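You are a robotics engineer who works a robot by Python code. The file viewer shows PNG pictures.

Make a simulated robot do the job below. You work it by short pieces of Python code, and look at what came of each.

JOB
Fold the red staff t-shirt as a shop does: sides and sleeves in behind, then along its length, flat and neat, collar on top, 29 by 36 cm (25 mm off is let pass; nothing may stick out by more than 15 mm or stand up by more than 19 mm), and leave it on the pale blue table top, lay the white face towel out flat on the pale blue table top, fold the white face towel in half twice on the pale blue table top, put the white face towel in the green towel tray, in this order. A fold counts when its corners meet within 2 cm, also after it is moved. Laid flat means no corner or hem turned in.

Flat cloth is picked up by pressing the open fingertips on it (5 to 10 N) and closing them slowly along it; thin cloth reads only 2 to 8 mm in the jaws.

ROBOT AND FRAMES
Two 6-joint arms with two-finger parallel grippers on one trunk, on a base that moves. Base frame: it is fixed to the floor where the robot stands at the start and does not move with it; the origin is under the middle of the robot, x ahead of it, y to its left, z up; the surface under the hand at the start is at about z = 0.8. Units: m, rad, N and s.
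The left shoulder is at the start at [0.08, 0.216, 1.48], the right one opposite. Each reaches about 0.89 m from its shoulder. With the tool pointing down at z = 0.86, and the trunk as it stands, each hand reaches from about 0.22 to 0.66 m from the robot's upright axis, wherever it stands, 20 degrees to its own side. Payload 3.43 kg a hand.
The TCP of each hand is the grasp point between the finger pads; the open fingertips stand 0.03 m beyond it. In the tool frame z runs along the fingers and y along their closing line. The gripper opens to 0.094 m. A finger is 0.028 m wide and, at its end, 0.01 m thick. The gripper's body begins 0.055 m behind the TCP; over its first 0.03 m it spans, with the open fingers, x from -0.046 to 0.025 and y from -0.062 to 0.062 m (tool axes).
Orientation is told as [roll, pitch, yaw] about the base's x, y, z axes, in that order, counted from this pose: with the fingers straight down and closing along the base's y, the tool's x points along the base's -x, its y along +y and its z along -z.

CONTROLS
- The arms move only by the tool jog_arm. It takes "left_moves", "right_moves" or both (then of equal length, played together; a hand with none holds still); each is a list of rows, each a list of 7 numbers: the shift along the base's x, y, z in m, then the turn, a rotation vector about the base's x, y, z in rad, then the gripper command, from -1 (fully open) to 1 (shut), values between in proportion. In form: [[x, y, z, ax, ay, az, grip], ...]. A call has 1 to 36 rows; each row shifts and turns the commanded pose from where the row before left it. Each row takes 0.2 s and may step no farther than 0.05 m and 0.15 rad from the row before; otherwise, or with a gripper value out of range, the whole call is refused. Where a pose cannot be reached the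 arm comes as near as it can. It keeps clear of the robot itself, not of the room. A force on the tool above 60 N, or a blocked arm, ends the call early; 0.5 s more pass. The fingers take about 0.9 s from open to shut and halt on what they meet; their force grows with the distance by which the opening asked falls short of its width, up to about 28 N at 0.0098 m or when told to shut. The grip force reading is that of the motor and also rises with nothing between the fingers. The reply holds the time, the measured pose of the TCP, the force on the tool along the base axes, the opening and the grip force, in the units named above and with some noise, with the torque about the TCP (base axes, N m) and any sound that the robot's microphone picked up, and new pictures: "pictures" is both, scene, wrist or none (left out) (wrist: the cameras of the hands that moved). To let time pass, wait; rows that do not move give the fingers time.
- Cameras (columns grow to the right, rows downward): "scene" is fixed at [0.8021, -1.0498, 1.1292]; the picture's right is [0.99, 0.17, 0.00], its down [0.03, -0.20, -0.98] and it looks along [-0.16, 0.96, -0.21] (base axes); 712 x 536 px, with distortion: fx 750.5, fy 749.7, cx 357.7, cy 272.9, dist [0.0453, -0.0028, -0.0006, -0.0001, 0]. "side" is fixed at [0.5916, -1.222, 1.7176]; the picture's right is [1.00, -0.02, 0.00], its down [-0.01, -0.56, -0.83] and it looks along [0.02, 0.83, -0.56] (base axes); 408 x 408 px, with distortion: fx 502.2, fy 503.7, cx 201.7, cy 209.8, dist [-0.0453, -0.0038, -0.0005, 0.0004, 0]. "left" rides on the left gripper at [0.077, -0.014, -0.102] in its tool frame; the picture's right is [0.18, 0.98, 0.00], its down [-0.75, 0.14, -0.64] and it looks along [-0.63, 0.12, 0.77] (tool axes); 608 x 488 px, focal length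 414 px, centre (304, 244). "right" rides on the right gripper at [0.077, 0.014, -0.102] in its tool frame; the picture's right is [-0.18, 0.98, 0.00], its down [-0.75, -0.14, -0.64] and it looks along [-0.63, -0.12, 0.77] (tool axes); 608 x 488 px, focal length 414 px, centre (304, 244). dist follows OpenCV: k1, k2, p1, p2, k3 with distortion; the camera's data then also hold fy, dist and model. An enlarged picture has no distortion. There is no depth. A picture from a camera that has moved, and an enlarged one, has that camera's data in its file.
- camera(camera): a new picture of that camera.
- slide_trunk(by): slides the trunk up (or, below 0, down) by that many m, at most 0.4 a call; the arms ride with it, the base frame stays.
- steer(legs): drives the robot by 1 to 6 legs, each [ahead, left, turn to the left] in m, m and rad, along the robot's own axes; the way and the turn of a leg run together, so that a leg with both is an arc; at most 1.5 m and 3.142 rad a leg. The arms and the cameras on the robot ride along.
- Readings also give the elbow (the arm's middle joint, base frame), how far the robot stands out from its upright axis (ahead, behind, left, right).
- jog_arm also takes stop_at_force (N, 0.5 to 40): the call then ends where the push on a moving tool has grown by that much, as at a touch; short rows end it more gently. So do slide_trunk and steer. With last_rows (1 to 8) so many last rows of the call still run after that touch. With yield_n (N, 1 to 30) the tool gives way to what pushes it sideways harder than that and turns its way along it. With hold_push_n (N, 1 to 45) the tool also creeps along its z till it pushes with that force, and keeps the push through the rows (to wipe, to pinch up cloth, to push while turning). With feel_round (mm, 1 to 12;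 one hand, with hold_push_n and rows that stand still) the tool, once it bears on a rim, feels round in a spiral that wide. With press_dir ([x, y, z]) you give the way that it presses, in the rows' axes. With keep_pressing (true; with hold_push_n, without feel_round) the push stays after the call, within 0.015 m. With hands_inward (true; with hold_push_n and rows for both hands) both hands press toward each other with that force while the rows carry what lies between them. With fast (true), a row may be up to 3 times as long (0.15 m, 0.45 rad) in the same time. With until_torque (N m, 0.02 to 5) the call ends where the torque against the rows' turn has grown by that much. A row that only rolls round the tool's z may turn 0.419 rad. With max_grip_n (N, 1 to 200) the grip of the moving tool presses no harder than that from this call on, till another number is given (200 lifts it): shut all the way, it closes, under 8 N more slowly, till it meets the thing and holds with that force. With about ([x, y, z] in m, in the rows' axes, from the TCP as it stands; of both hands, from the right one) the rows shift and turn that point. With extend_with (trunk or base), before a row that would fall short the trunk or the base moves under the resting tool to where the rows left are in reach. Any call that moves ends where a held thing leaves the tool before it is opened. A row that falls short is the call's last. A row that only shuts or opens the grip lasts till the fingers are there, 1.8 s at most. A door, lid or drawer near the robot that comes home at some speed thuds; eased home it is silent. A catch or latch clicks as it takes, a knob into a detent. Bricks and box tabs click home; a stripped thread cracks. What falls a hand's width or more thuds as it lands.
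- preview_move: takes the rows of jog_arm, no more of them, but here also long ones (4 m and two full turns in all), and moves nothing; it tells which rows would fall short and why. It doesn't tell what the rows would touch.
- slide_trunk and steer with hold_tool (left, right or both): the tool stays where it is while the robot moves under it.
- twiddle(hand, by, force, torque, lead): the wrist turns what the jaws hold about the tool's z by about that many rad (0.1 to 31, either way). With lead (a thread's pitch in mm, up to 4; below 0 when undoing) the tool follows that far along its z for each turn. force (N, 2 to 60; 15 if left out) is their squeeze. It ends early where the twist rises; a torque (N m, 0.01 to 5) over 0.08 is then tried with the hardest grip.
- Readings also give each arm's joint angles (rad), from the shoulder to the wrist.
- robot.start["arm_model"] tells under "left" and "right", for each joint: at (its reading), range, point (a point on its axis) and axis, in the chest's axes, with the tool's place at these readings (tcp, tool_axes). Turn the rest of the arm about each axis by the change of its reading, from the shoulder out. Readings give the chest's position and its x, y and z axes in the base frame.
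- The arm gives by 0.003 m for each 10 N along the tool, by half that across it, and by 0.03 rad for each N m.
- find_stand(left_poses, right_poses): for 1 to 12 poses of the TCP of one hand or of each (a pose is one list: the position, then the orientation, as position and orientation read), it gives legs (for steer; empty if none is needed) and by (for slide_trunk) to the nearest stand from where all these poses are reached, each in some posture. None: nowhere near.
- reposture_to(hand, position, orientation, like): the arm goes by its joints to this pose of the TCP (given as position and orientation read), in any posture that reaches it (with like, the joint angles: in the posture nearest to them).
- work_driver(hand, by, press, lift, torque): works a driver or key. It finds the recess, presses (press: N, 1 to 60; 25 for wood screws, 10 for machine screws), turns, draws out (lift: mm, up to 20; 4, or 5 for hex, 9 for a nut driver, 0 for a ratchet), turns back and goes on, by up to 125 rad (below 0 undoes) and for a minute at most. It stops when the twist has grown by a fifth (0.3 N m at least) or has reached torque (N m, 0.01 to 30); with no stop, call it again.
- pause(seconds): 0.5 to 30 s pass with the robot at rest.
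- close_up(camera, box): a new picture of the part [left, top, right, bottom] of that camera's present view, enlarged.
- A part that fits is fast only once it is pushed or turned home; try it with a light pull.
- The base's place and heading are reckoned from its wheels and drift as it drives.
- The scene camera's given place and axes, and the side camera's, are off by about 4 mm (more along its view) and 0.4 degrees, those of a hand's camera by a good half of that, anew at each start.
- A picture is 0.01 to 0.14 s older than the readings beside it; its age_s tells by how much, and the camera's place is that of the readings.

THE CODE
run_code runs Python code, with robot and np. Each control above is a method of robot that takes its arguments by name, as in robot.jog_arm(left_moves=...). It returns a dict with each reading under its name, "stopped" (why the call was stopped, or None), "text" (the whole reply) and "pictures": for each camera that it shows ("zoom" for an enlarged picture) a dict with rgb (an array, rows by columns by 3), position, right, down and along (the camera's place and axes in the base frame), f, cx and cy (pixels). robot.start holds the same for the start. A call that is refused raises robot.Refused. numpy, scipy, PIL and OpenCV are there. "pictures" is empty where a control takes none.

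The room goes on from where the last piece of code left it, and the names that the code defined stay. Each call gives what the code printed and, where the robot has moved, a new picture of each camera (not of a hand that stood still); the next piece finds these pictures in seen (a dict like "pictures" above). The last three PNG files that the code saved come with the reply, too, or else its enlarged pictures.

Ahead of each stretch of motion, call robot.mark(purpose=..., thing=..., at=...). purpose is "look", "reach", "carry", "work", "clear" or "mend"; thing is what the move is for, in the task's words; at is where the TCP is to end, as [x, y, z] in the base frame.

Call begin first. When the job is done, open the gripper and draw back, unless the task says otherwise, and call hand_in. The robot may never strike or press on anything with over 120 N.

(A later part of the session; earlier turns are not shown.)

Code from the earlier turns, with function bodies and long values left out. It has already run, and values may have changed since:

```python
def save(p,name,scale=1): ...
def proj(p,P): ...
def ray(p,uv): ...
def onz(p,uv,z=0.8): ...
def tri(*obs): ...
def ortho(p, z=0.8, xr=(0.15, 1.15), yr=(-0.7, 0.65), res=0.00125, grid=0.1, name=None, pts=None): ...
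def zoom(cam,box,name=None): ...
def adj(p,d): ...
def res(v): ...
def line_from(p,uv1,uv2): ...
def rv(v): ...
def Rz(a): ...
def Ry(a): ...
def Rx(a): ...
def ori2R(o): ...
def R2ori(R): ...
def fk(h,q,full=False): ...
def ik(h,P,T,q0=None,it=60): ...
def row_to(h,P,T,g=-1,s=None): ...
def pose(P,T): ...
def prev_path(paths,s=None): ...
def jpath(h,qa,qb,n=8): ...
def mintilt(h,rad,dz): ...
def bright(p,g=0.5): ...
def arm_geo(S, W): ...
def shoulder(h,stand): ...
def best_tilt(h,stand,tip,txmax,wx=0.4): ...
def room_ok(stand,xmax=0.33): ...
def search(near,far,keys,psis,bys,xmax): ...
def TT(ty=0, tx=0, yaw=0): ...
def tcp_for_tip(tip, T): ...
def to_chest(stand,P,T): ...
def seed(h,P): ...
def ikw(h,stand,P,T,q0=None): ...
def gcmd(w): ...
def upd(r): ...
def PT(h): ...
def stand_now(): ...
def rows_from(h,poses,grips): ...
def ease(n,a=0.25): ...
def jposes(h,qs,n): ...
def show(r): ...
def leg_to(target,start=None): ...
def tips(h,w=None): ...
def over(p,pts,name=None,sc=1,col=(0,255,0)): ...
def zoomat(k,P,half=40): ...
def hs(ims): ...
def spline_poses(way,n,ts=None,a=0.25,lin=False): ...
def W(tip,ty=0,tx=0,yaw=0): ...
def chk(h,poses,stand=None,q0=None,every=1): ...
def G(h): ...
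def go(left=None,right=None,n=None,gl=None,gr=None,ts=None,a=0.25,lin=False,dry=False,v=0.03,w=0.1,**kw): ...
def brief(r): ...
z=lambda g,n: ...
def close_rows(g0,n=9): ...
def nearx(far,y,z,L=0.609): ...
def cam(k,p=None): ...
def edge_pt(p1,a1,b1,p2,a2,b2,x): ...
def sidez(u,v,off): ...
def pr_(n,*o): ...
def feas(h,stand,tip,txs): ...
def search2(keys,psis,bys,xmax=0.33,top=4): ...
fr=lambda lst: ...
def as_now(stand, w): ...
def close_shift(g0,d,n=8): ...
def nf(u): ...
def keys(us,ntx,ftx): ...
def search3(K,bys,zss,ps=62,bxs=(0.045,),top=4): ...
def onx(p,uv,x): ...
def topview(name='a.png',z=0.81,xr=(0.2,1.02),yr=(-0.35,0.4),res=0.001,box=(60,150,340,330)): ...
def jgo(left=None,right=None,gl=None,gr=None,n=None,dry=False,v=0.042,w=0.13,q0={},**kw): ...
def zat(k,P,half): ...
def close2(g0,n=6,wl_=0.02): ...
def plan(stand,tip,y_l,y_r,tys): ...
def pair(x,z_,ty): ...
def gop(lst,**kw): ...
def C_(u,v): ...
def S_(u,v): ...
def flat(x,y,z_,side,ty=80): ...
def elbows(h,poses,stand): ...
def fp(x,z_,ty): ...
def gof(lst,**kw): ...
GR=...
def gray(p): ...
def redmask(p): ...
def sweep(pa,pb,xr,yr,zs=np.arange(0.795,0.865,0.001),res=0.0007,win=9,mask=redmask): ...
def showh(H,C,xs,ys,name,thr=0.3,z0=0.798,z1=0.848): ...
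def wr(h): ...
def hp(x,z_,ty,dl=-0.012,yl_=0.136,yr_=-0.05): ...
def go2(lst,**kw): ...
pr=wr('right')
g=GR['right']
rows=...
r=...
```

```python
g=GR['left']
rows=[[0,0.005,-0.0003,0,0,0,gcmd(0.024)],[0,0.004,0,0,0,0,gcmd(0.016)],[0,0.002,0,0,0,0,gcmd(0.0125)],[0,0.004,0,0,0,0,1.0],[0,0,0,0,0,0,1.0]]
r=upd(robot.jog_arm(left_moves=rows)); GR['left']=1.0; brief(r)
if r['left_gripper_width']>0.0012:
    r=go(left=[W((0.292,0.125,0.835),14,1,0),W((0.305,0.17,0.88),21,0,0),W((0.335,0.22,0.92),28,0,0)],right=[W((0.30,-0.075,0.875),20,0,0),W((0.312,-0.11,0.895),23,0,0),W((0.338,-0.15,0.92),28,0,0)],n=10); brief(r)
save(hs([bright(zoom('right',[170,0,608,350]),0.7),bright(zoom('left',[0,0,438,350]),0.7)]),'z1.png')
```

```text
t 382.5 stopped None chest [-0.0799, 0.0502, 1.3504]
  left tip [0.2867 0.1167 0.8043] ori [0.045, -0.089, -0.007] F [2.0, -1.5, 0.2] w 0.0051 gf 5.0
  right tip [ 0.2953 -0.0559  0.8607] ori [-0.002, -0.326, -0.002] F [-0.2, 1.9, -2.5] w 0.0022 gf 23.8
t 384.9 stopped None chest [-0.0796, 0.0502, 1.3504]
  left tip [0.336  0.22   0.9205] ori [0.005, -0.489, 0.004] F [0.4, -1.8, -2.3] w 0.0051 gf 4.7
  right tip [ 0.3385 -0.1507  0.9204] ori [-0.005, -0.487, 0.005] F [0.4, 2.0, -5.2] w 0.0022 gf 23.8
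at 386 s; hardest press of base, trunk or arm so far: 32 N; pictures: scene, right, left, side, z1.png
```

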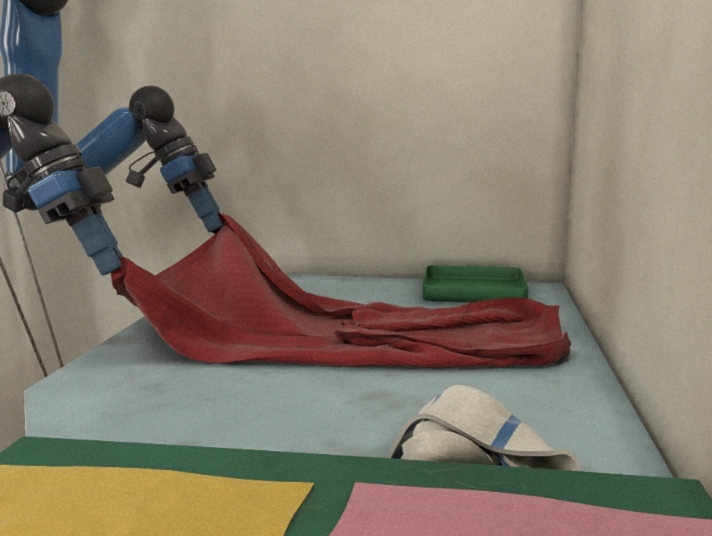

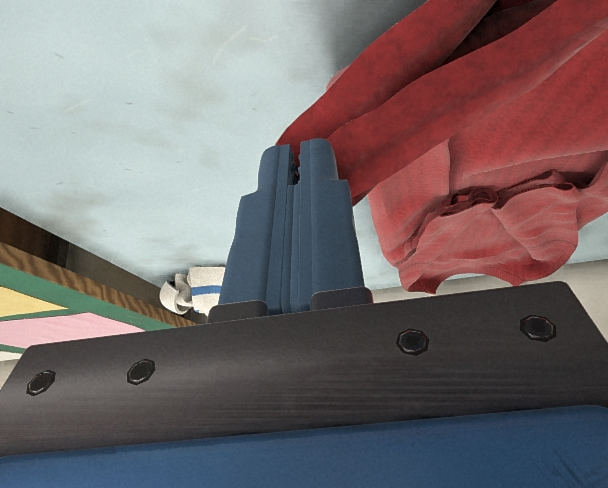

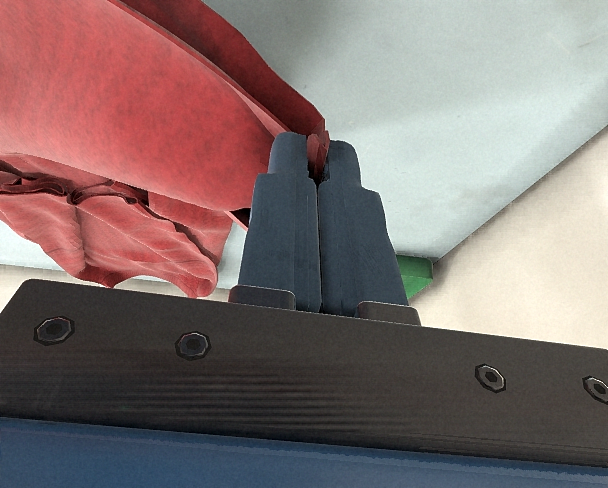

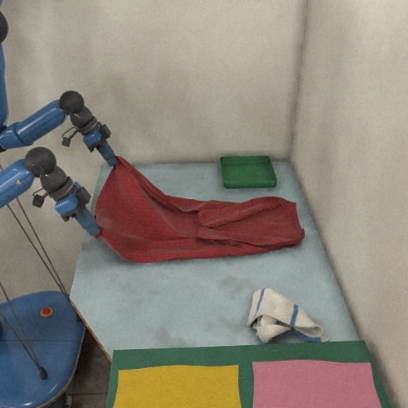

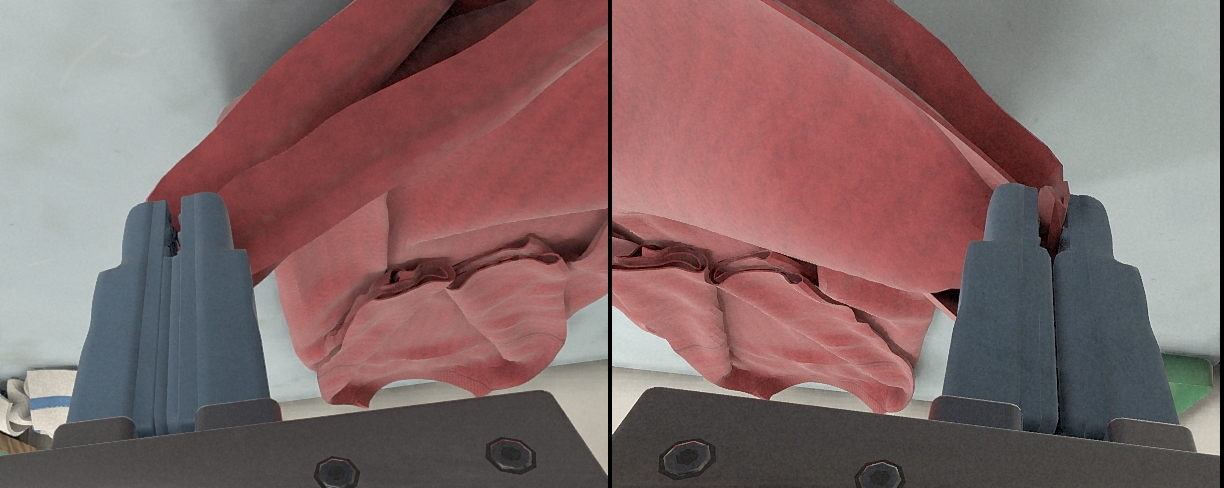

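```python
YC=0.035
def cp(x,w,z_,ty,tx=0): return W((x,YC+w,z_),ty,-tx,0),W((x,YC-w,z_),ty,tx,0)
r=go2([cp(0.41,0.213,1.01,38),cp(0.495,0.226,1.095,44)],v=0.035); brief(r)
a=zoomat('scene',[0.58,0.04,0.94],150); c=zoomat('side',[0.56,0.04,0.95],95)
save(hs([bright(a,0.7),bright(c,0.7)]),'z2.png')
```

```text
t 387.9 stopped None chest [-0.0795, 0.0503, 1.3504]
  left tip [0.4949 0.2602 1.0952] ori [0.004, -0.772, -0.009] F [-0.8, -2.4, -1.8] w 0.0054 gf 6.0
  right tip [ 0.4954 -0.1896  1.0956] ori [0.003, -0.768, 0.002] F [-0.8, 3.6, -5.0] w 0.0022 gf 23.7
at 389 s; hardest press of base, trunk or arm so far: 32 N; pictures: scene, right, left, side, z2.png
```

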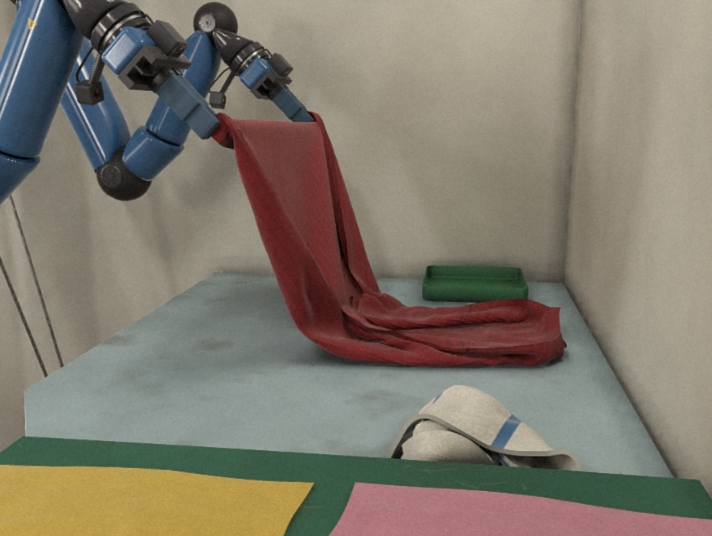

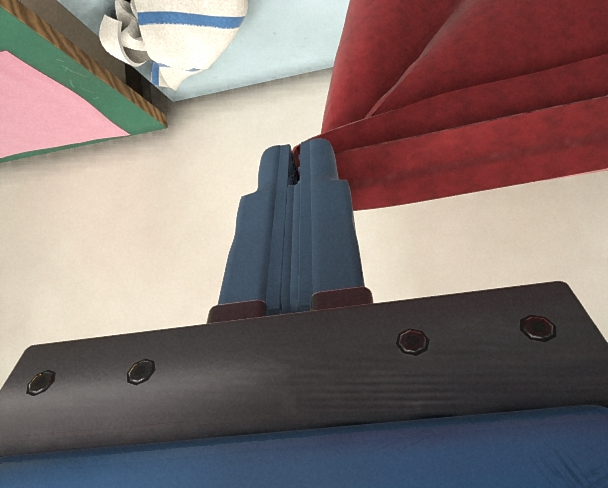

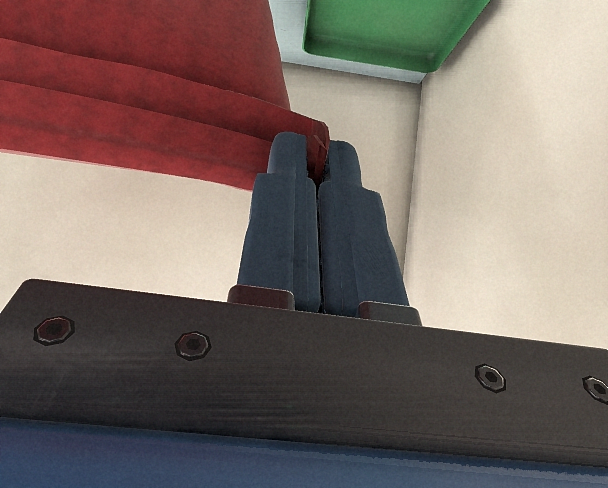

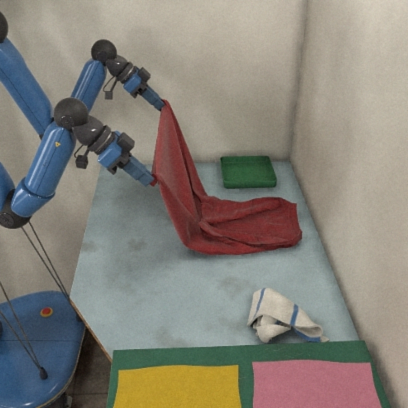

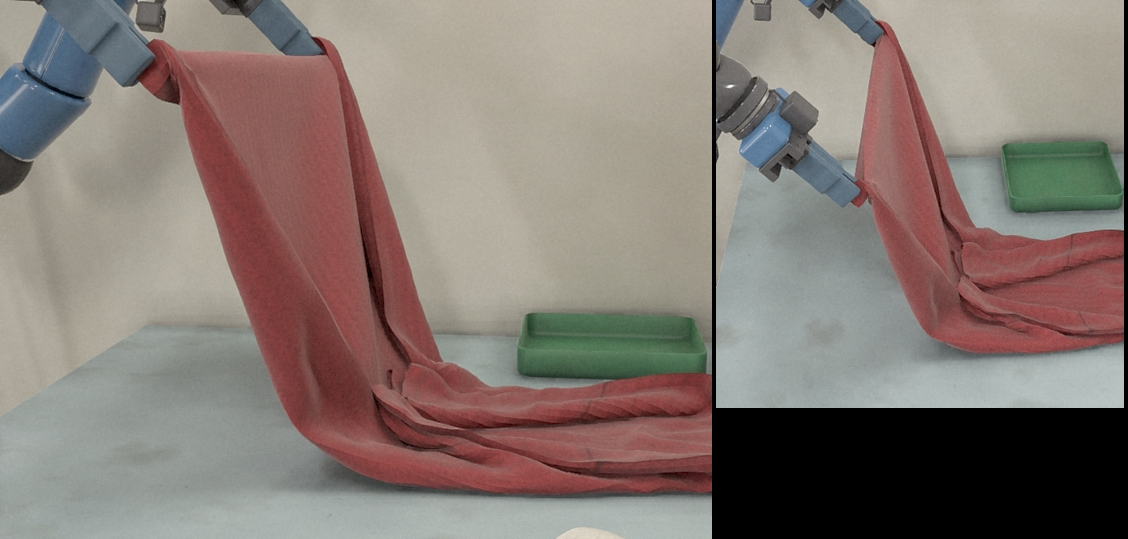

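```python
robot.mark(purpose='work',thing='lay the hem half of the red staff t-shirt flat and fold its sides in',at=[0.28,0.09,0.84])
r=go2([cp(0.385,0.226,1.0,37),cp(0.305,0.222,0.895,26)],v=0.03); brief(r)
a=zoomat('scene',[0.52,0.04,0.87],130); c=zoomat('side',[0.56,0.04,0.85],100)
save(hs([bright(a,0.7),bright(c,0.7)]),'z2.png'); topview('a.png');
```

```text
t 393.2 stopped None chest [-0.0799, 0.0503, 1.3504]
  left tip [0.3047 0.2571 0.8948] ori [-0.003, -0.459, 0.0] F [1.1, -2.4, 1.3] w 0.0054 gf 5.6
  right tip [ 0.304  -0.1872  0.8942] ori [0.0, -0.459, -0.003] F [1.9, 2.2, -2.0] w 0.0022 gf 24.0
at 395 s; hardest press of base, trunk or arm so far: 32 N; pictures: scene, right, left, side, z2.png, a.png
```

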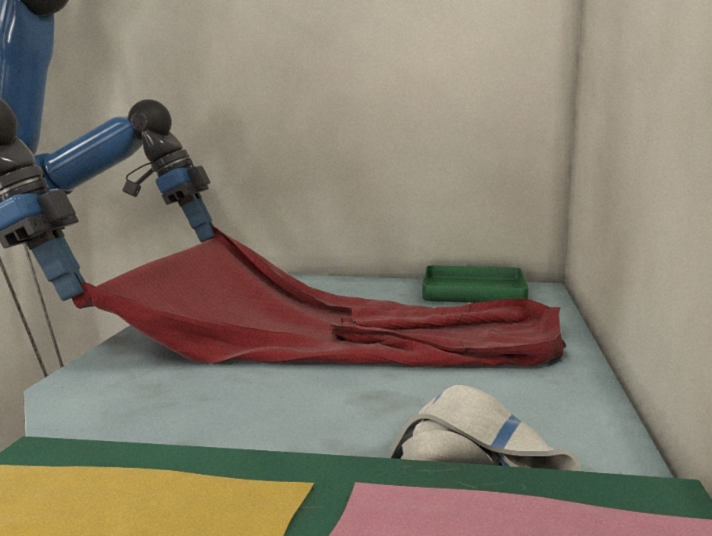

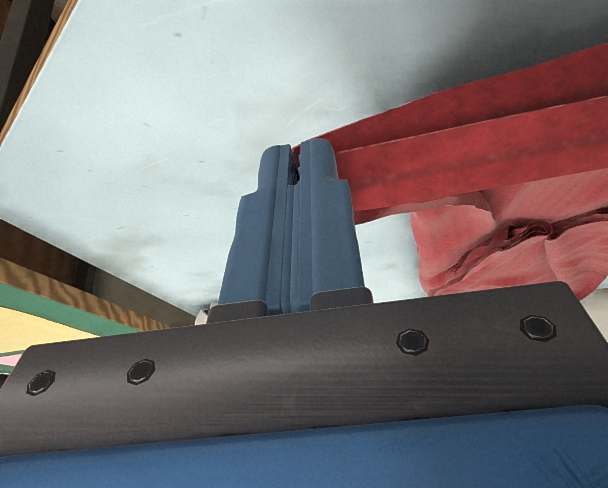

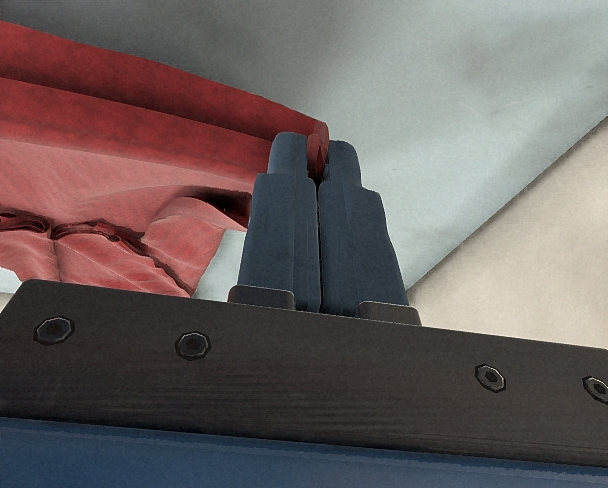

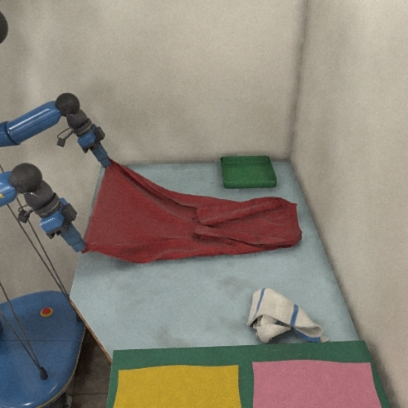

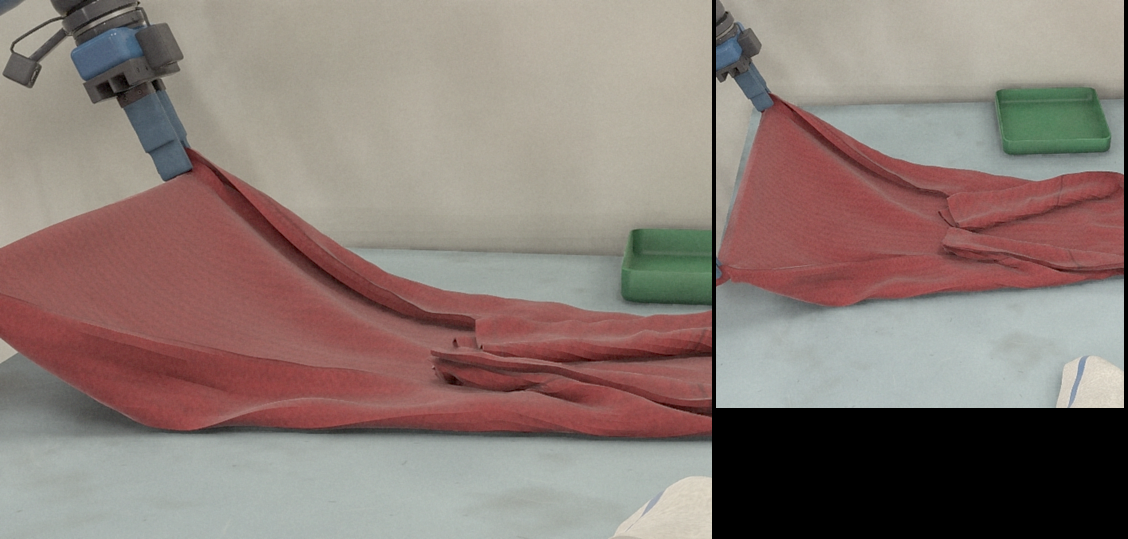

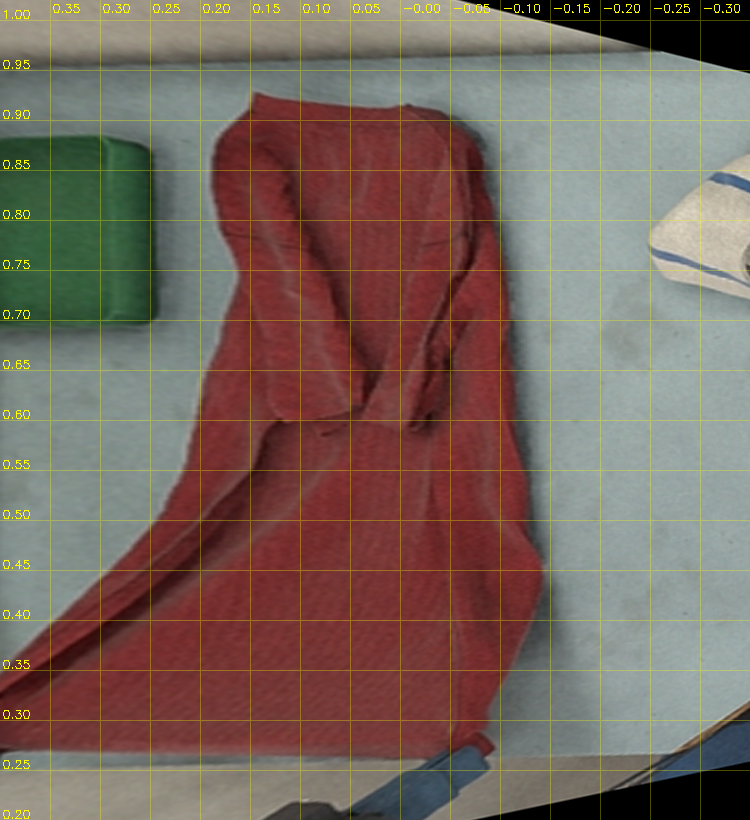

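```python
r=go2([cp(0.292,0.20,0.888,23),cp(0.285,0.165,0.893,22),cp(0.283,0.135,0.896,22)],n=9); brief(r)
a=zoomat('scene',[0.45,0.04,0.85],100); c=zoomat('side',[0.45,0.04,0.83],75)
save(hs([bright(a,0.7),bright(c,0.7)]),'z2.png')
```

```text
t 397.9 stopped None chest [-0.0797, 0.0502, 1.3504]
  left tip [0.2832 0.1704 0.8955] ori [0.0, -0.381, 0.009] F [1.2, 0.2, 1.0] w 0.0051 gf 4.8
  right tip [ 0.2829 -0.1005  0.8957] ori [0.002, -0.384, -0.007] F [0.4, -1.1, -2.4] w 0.0022 gf 24.1
at 399 s; hardest press of base, trunk or arm so far: 32 N; pictures: scene, right, left, side, z2.png
```

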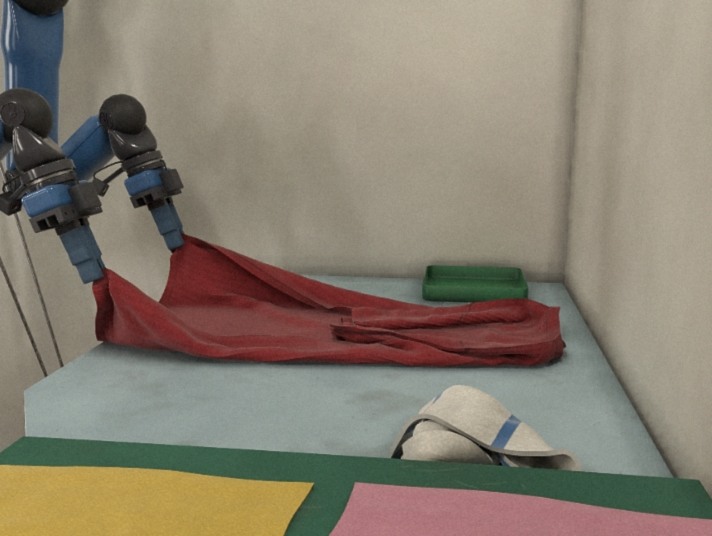

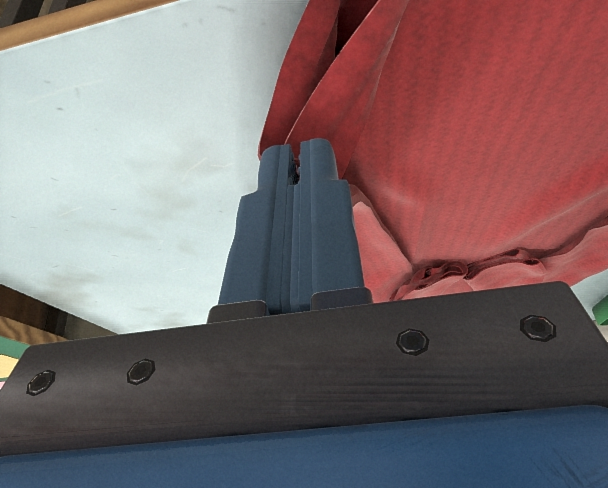

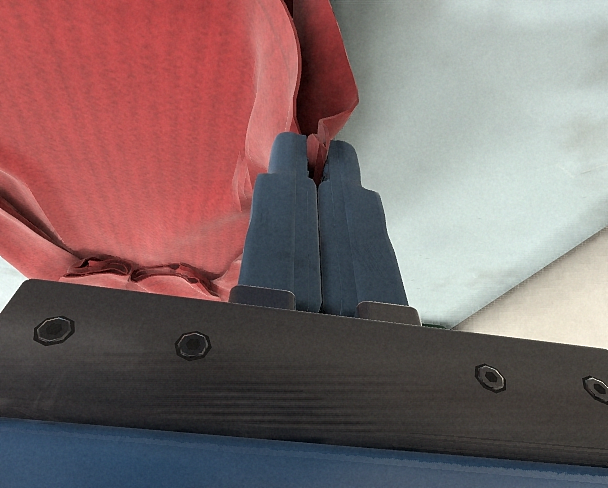

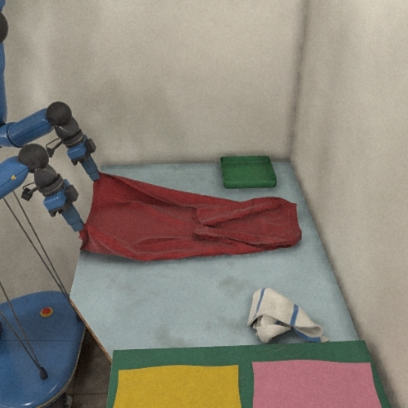

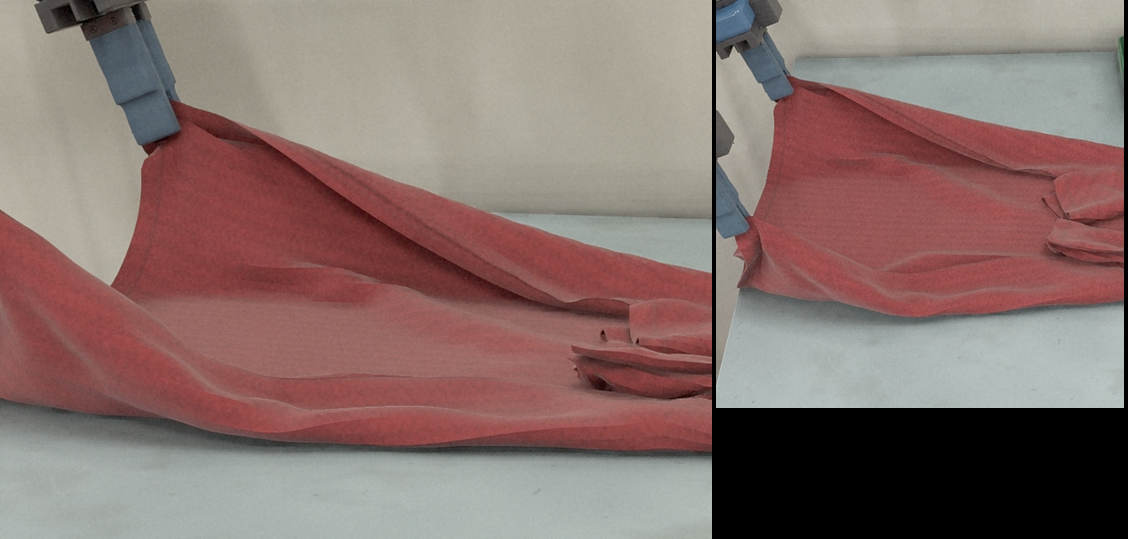

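```python
def cp2(xl,xr,wl,wr_,zl,zr,ty,tx=0): return W((xl,YC+wl,zl),ty,-tx,0),W((xr,YC-wr_,zr),ty,tx,0)
r=go2([cp2(0.275,0.265,0.104,0.104,0.883,0.886,22,2),cp2(0.267,0.254,0.076,0.074,0.852,0.856,20,4)],n=8); brief(r)
a=zoomat('scene',[0.45,0.04,0.85],100); c=zoomat('side',[0.45,0.04,0.83],75)
save(hs([bright(a,0.7),bright(c,0.7)]),'z2.png'); topview('a.png');
```

```text
t 401.2 stopped None chest [-0.0797, 0.0502, 1.3504]
  left tip [0.267  0.1109 0.8523] ori [-0.075, -0.34, 0.023] F [0.8, -0.4, 0.7] w 0.0051 gf 5.2
  right tip [ 0.2536 -0.039   0.8561] ori [0.073, -0.347, -0.019] F [2.1, -0.7, -1.0] w 0.0022 gf 23.4
at 402 s; hardest press of base, trunk or arm so far: 32 N; pictures: scene, right, left, side, z2.png, a.png
```

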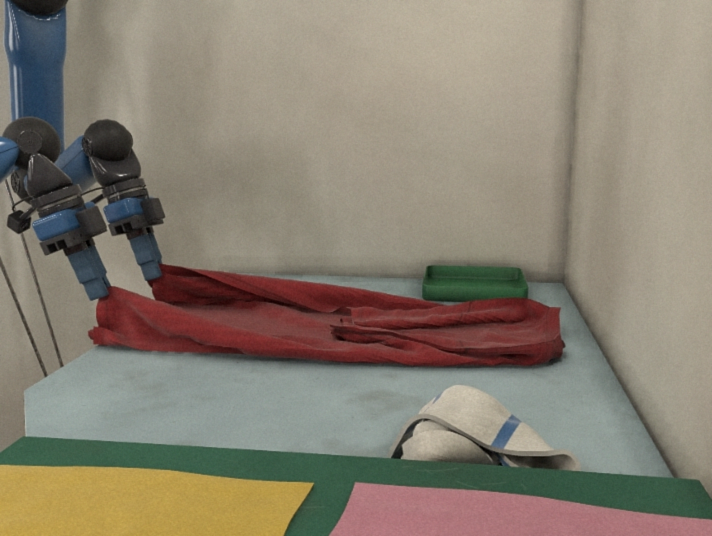

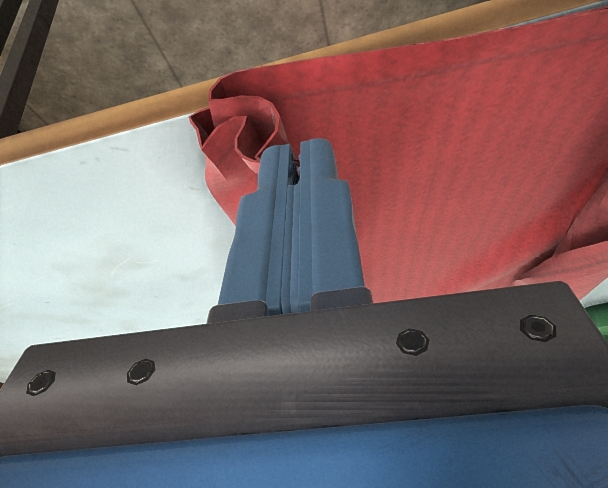

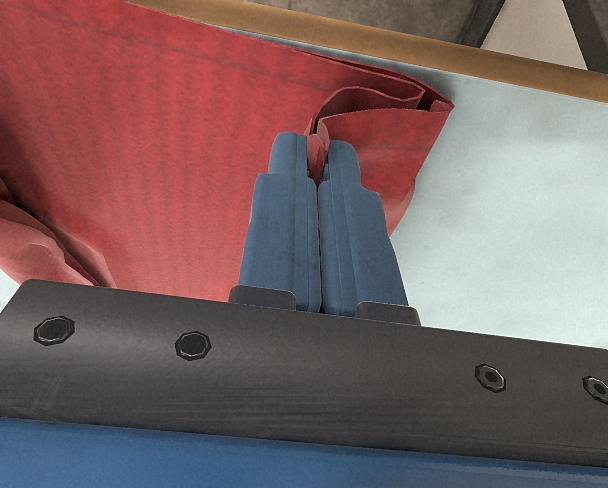

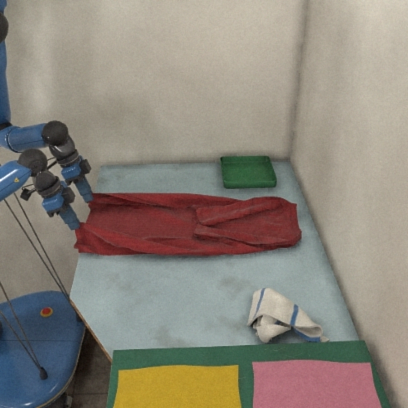

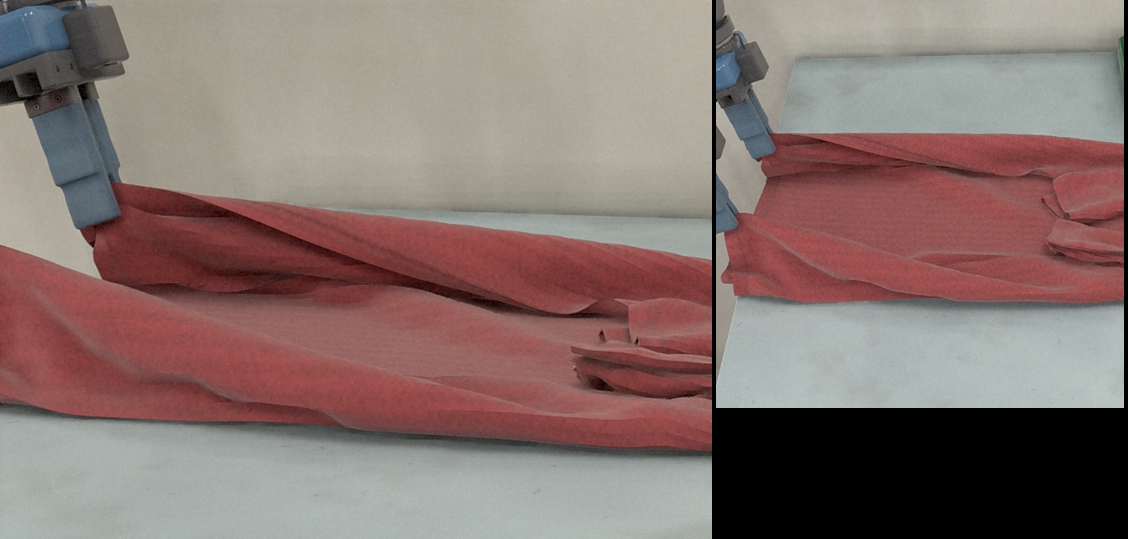

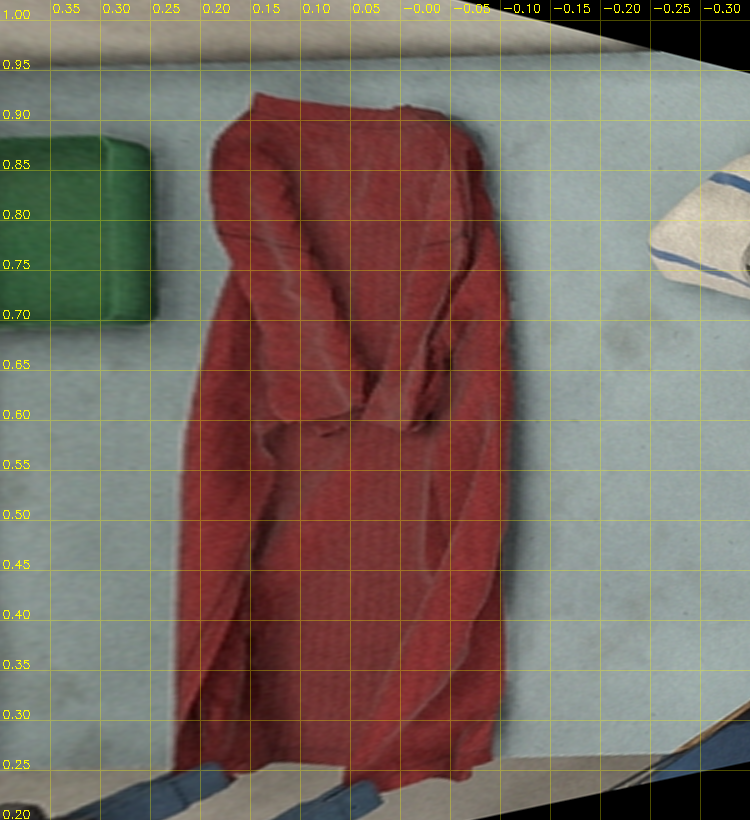

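```python
pl=wr('left'); pr=wr('right')
print(onz(pl,(453,105),0.806).round(3),onz(pl,(410,200),0.81).round(3),onz(pr,(212,90),0.806).round(3),onz(pr,(207,180),0.808).round(3))
r=go2([cp2(0.264,0.253,0.060,0.052,0.832,0.836,16,6),cp2(0.263,0.254,0.054,0.044,0.816,0.817,12,8)],n=6); brief(r)
a=zoomat('scene',[0.45,0.04,0.85],100); c=zoomat('side',[0.45,0.04,0.83],75)
save(hs([bright(a,0.7),bright(c,0.7)]),'z2.png'); topview('a.png');
```

```text
[0.262 0.168 0.806] [0.324 0.174 0.81 ] [ 0.251 -0.072  0.806] [ 0.303 -0.095  0.808]
t 403.1 stopped None chest [-0.0796, 0.0502, 1.3504]
  left tip [0.2628 0.0888 0.8157] ori [-0.141, -0.211, 0.028] F [1.8, 0.9, 2.0] w 0.0051 gf 4.3
  right tip [ 0.2548 -0.0091  0.8171] ori [0.147, -0.204, -0.033] F [1.3, -0.4, 0.2] w 0.0022 gf 23.4
at 404 s; hardest press of base, trunk or arm so far: 32 N; pictures: scene, right, left, side, z2.png, a.png
```

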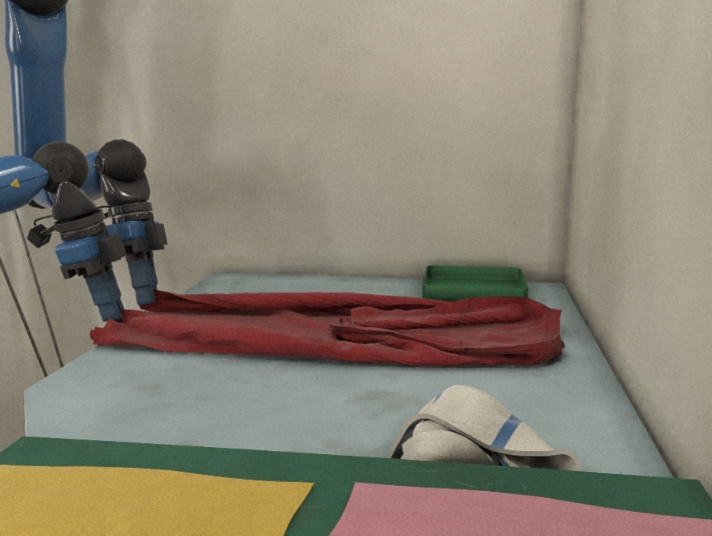

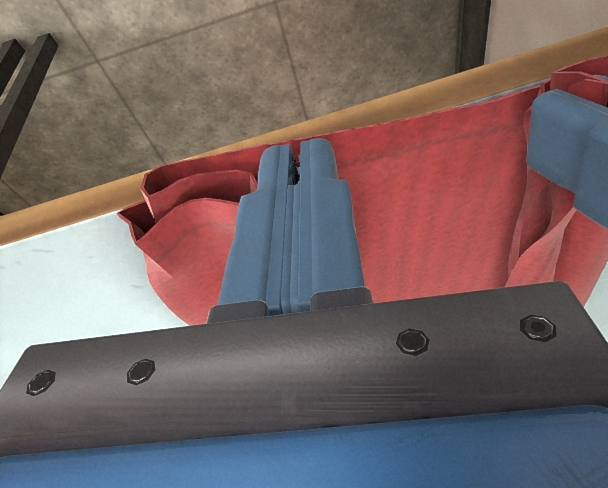

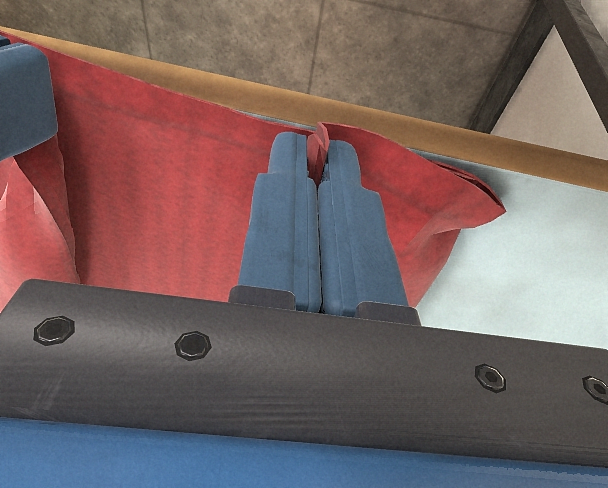

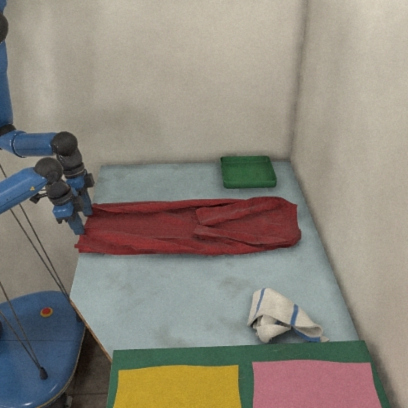

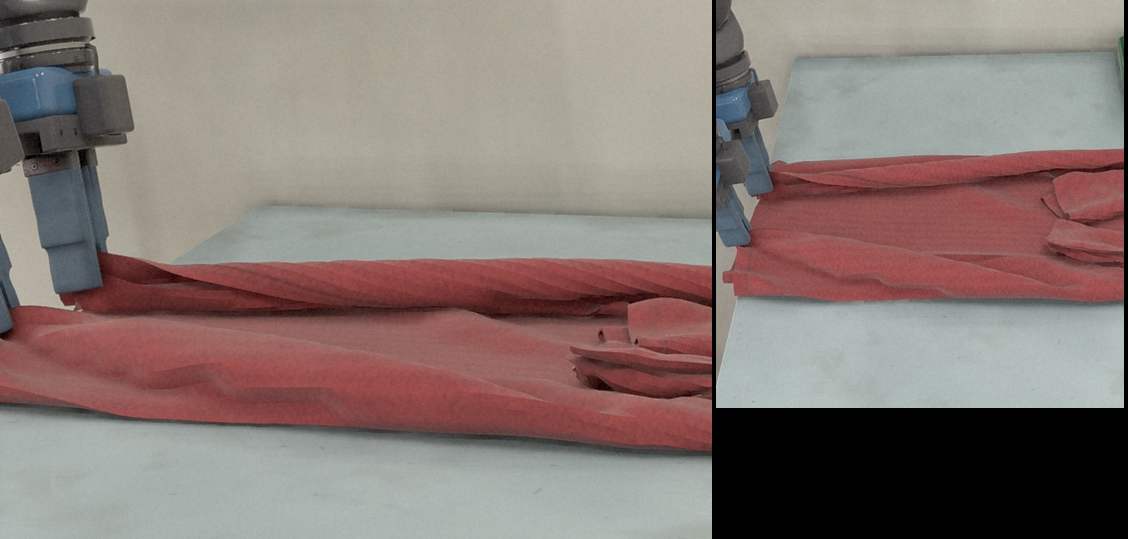

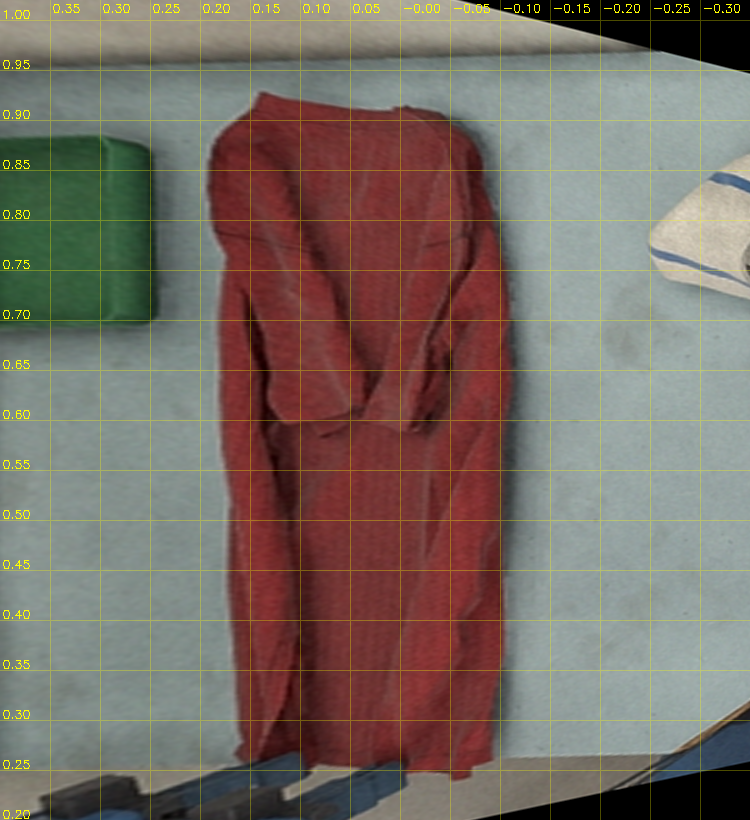

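```python
robot.mark(purpose='mend',thing='left side flap of the red staff t-shirt',at=[0.50,0.12,0.86])
r=upd(robot.jog_arm(right_moves=z(gcmd(0.018),1))); GR['right']=gcmd(0.018)
r=go(left=[W((0.268,0.115,0.86),20,-4,0),W((0.282,0.17,0.893),23,0,0),W((0.292,0.215,0.893),24,0,0)],right=[W((0.262,0.0,0.845),18,10,0),W((0.35,0.02,0.885),18,20,0),W((0.475,0.06,0.878),8,35,0)],gr=([0,0.3,1],[GR['right'],GR['right'],gcmd(0.045)]),ts=[0,0.22,0.6,1],v=0.035); brief(r)
a=zoomat('scene',[0.45,0.14,0.85],90); c=zoomat('side',[0.45,0.10,0.83],65)
save(hs([bright(a,0.7),bright(c,0.7)]),'z2.png')
```

```text
t 407.6 stopped None chest [-0.0798, 0.0504, 1.3504]
  left tip [0.2922 0.2154 0.8935] ori [0.0, -0.414, -0.003] F [0.5, -1.2, -0.6] w 0.0051 gf 4.9
  right tip [0.4748 0.0604 0.8783] ori [0.618, -0.112, -0.08] F [0.7, 0.1, -0.8] w 0.0451 gf 0.1
at 408 s; hardest press of base, trunk or arm so far: 32 N; pictures: scene, right, left, side, z2.png
```

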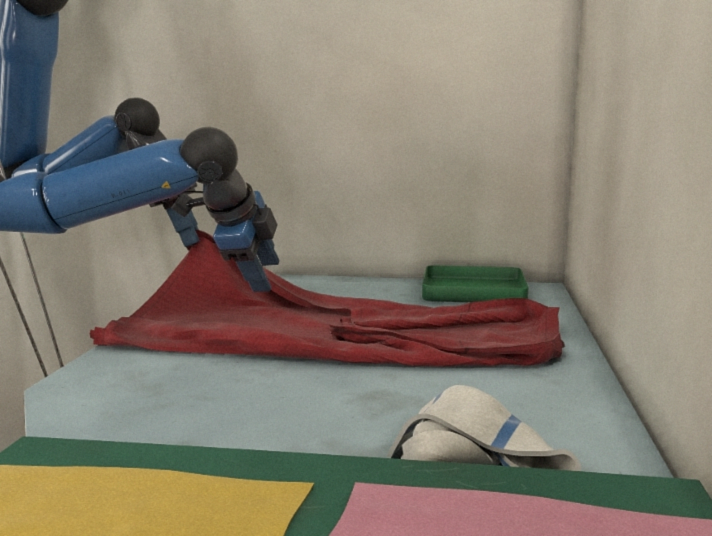

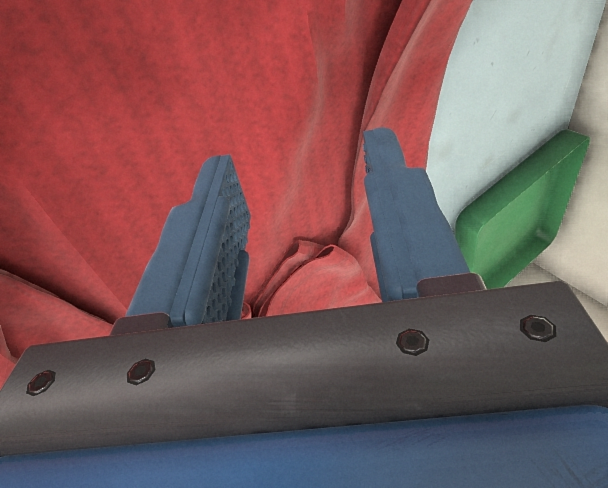

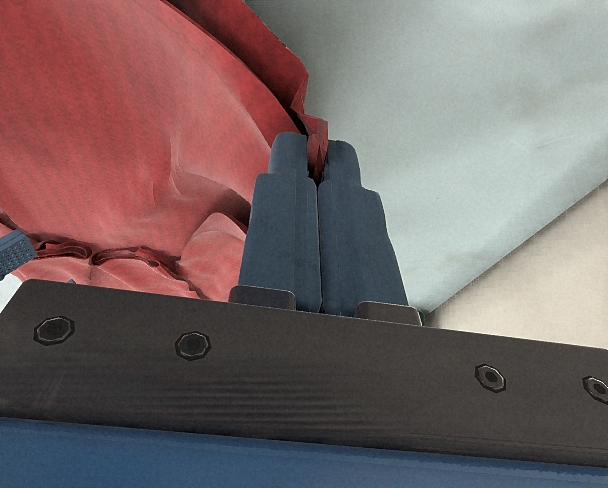

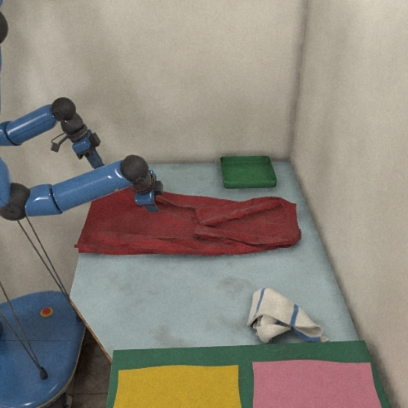

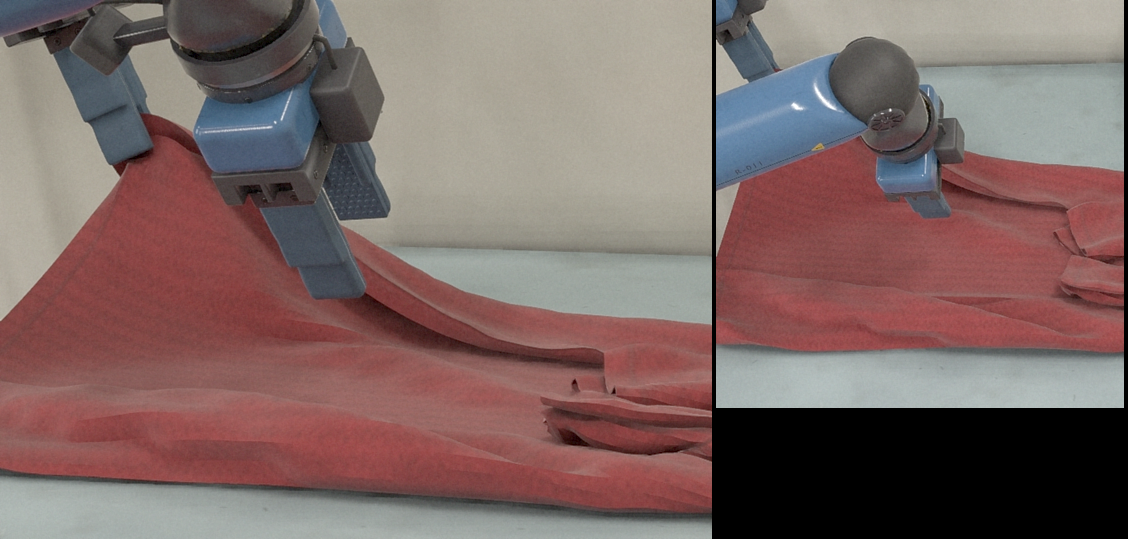

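```python
pr=wr('right')
def curve3(pa,ua,pb,poly,zs=np.arange(0.80,0.90,0.0005)):
    poly=np.array(poly,float); t=np.linspace(0,len(poly)-1,400); pp=np.stack([np.interp(t,np.arange(len(poly)),poly[:,k]) for k in (0,1)],1)
    out=[]
    for u in ua:
        Ps=np.array([onz(pa,u,z_) for z_ in zs]); q=proj(pb,Ps); d=np.linalg.norm(q[:,None]-pp[None],axis=2).min(1); i=d.argmin(); out.append(np.r_[Ps[i],d[i]])
    return np.array(out).round(4)
zr=zoom('right',[280,0,480,260]); save(bright(zr,0.7),'z1.png')
print(curve3(a,[(380,285),(420,312),(470,337),(520,350),(570,350)],pr,[(402,0),(380,55),(363,110),(353,170),(349,225),(338,247)]))
print(curve3(a,[(380,303),(420,326),(470,345),(520,358),(570,361)],pr,[(402,0),(380,55),(363,110),(353,170),(349,225),(338,247)]))
```

```text
[[0.4632 0.1392 0.8425 0.0404]
 [0.4837 0.1469 0.826  0.0627]
 [0.5119 0.148  0.8125 0.5542]
 [0.5418 0.1415 0.808  0.0859]
 [0.5724 0.1293 0.8125 0.5815]]
[[0.4565 0.162  0.8265 5.35  ]
 [0.477  0.1716 0.8115 0.1043]
 [0.5093 0.1587 0.805  0.1024]
 [0.5399 0.1503 0.801  0.5002]
 [0.5707 0.1376 0.804  0.3771]]
at 408 s; hardest press of base, trunk or arm so far: 32 N; pictures: z1.png
```

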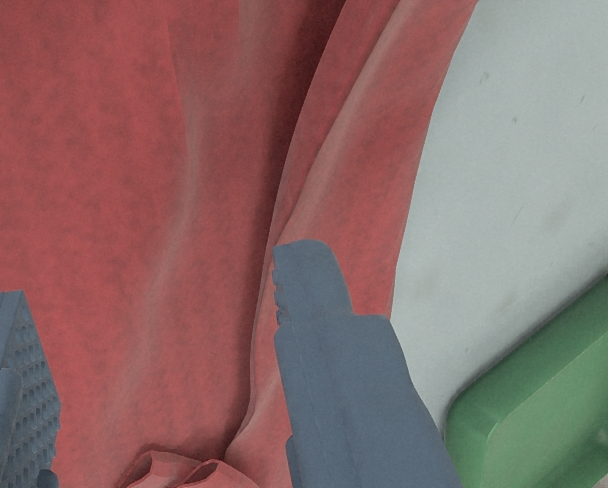

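```python
r=go(right=[W((0.49,0.092,0.85),4,41,0),W((0.495,0.112,0.832),2,45,0)],n=6); brief(r)
pr2=wr('right')
save(hs([bright(zoom('right',[200,0,520,257]),0.7),bright(zoomat('side',[0.5,0.13,0.82],35),0.7)]),'z1.png')
```

```text
t 409.4 stopped None chest [-0.0798, 0.0504, 1.3504]
  left tip [0.2925 0.2154 0.8931] ori [0.0, -0.414, -0.003] F [0.0, -0.9, -0.9] w 0.0051 gf 4.7
  right tip [0.4947 0.1124 0.8323] ori [0.777, -0.026, -0.023] F [0.3, 1.1, -0.4] w 0.0451 gf 0.0
at 409 s; hardest press of base, trunk or arm so far: 32 N; pictures: scene, right, side, z1.png
```

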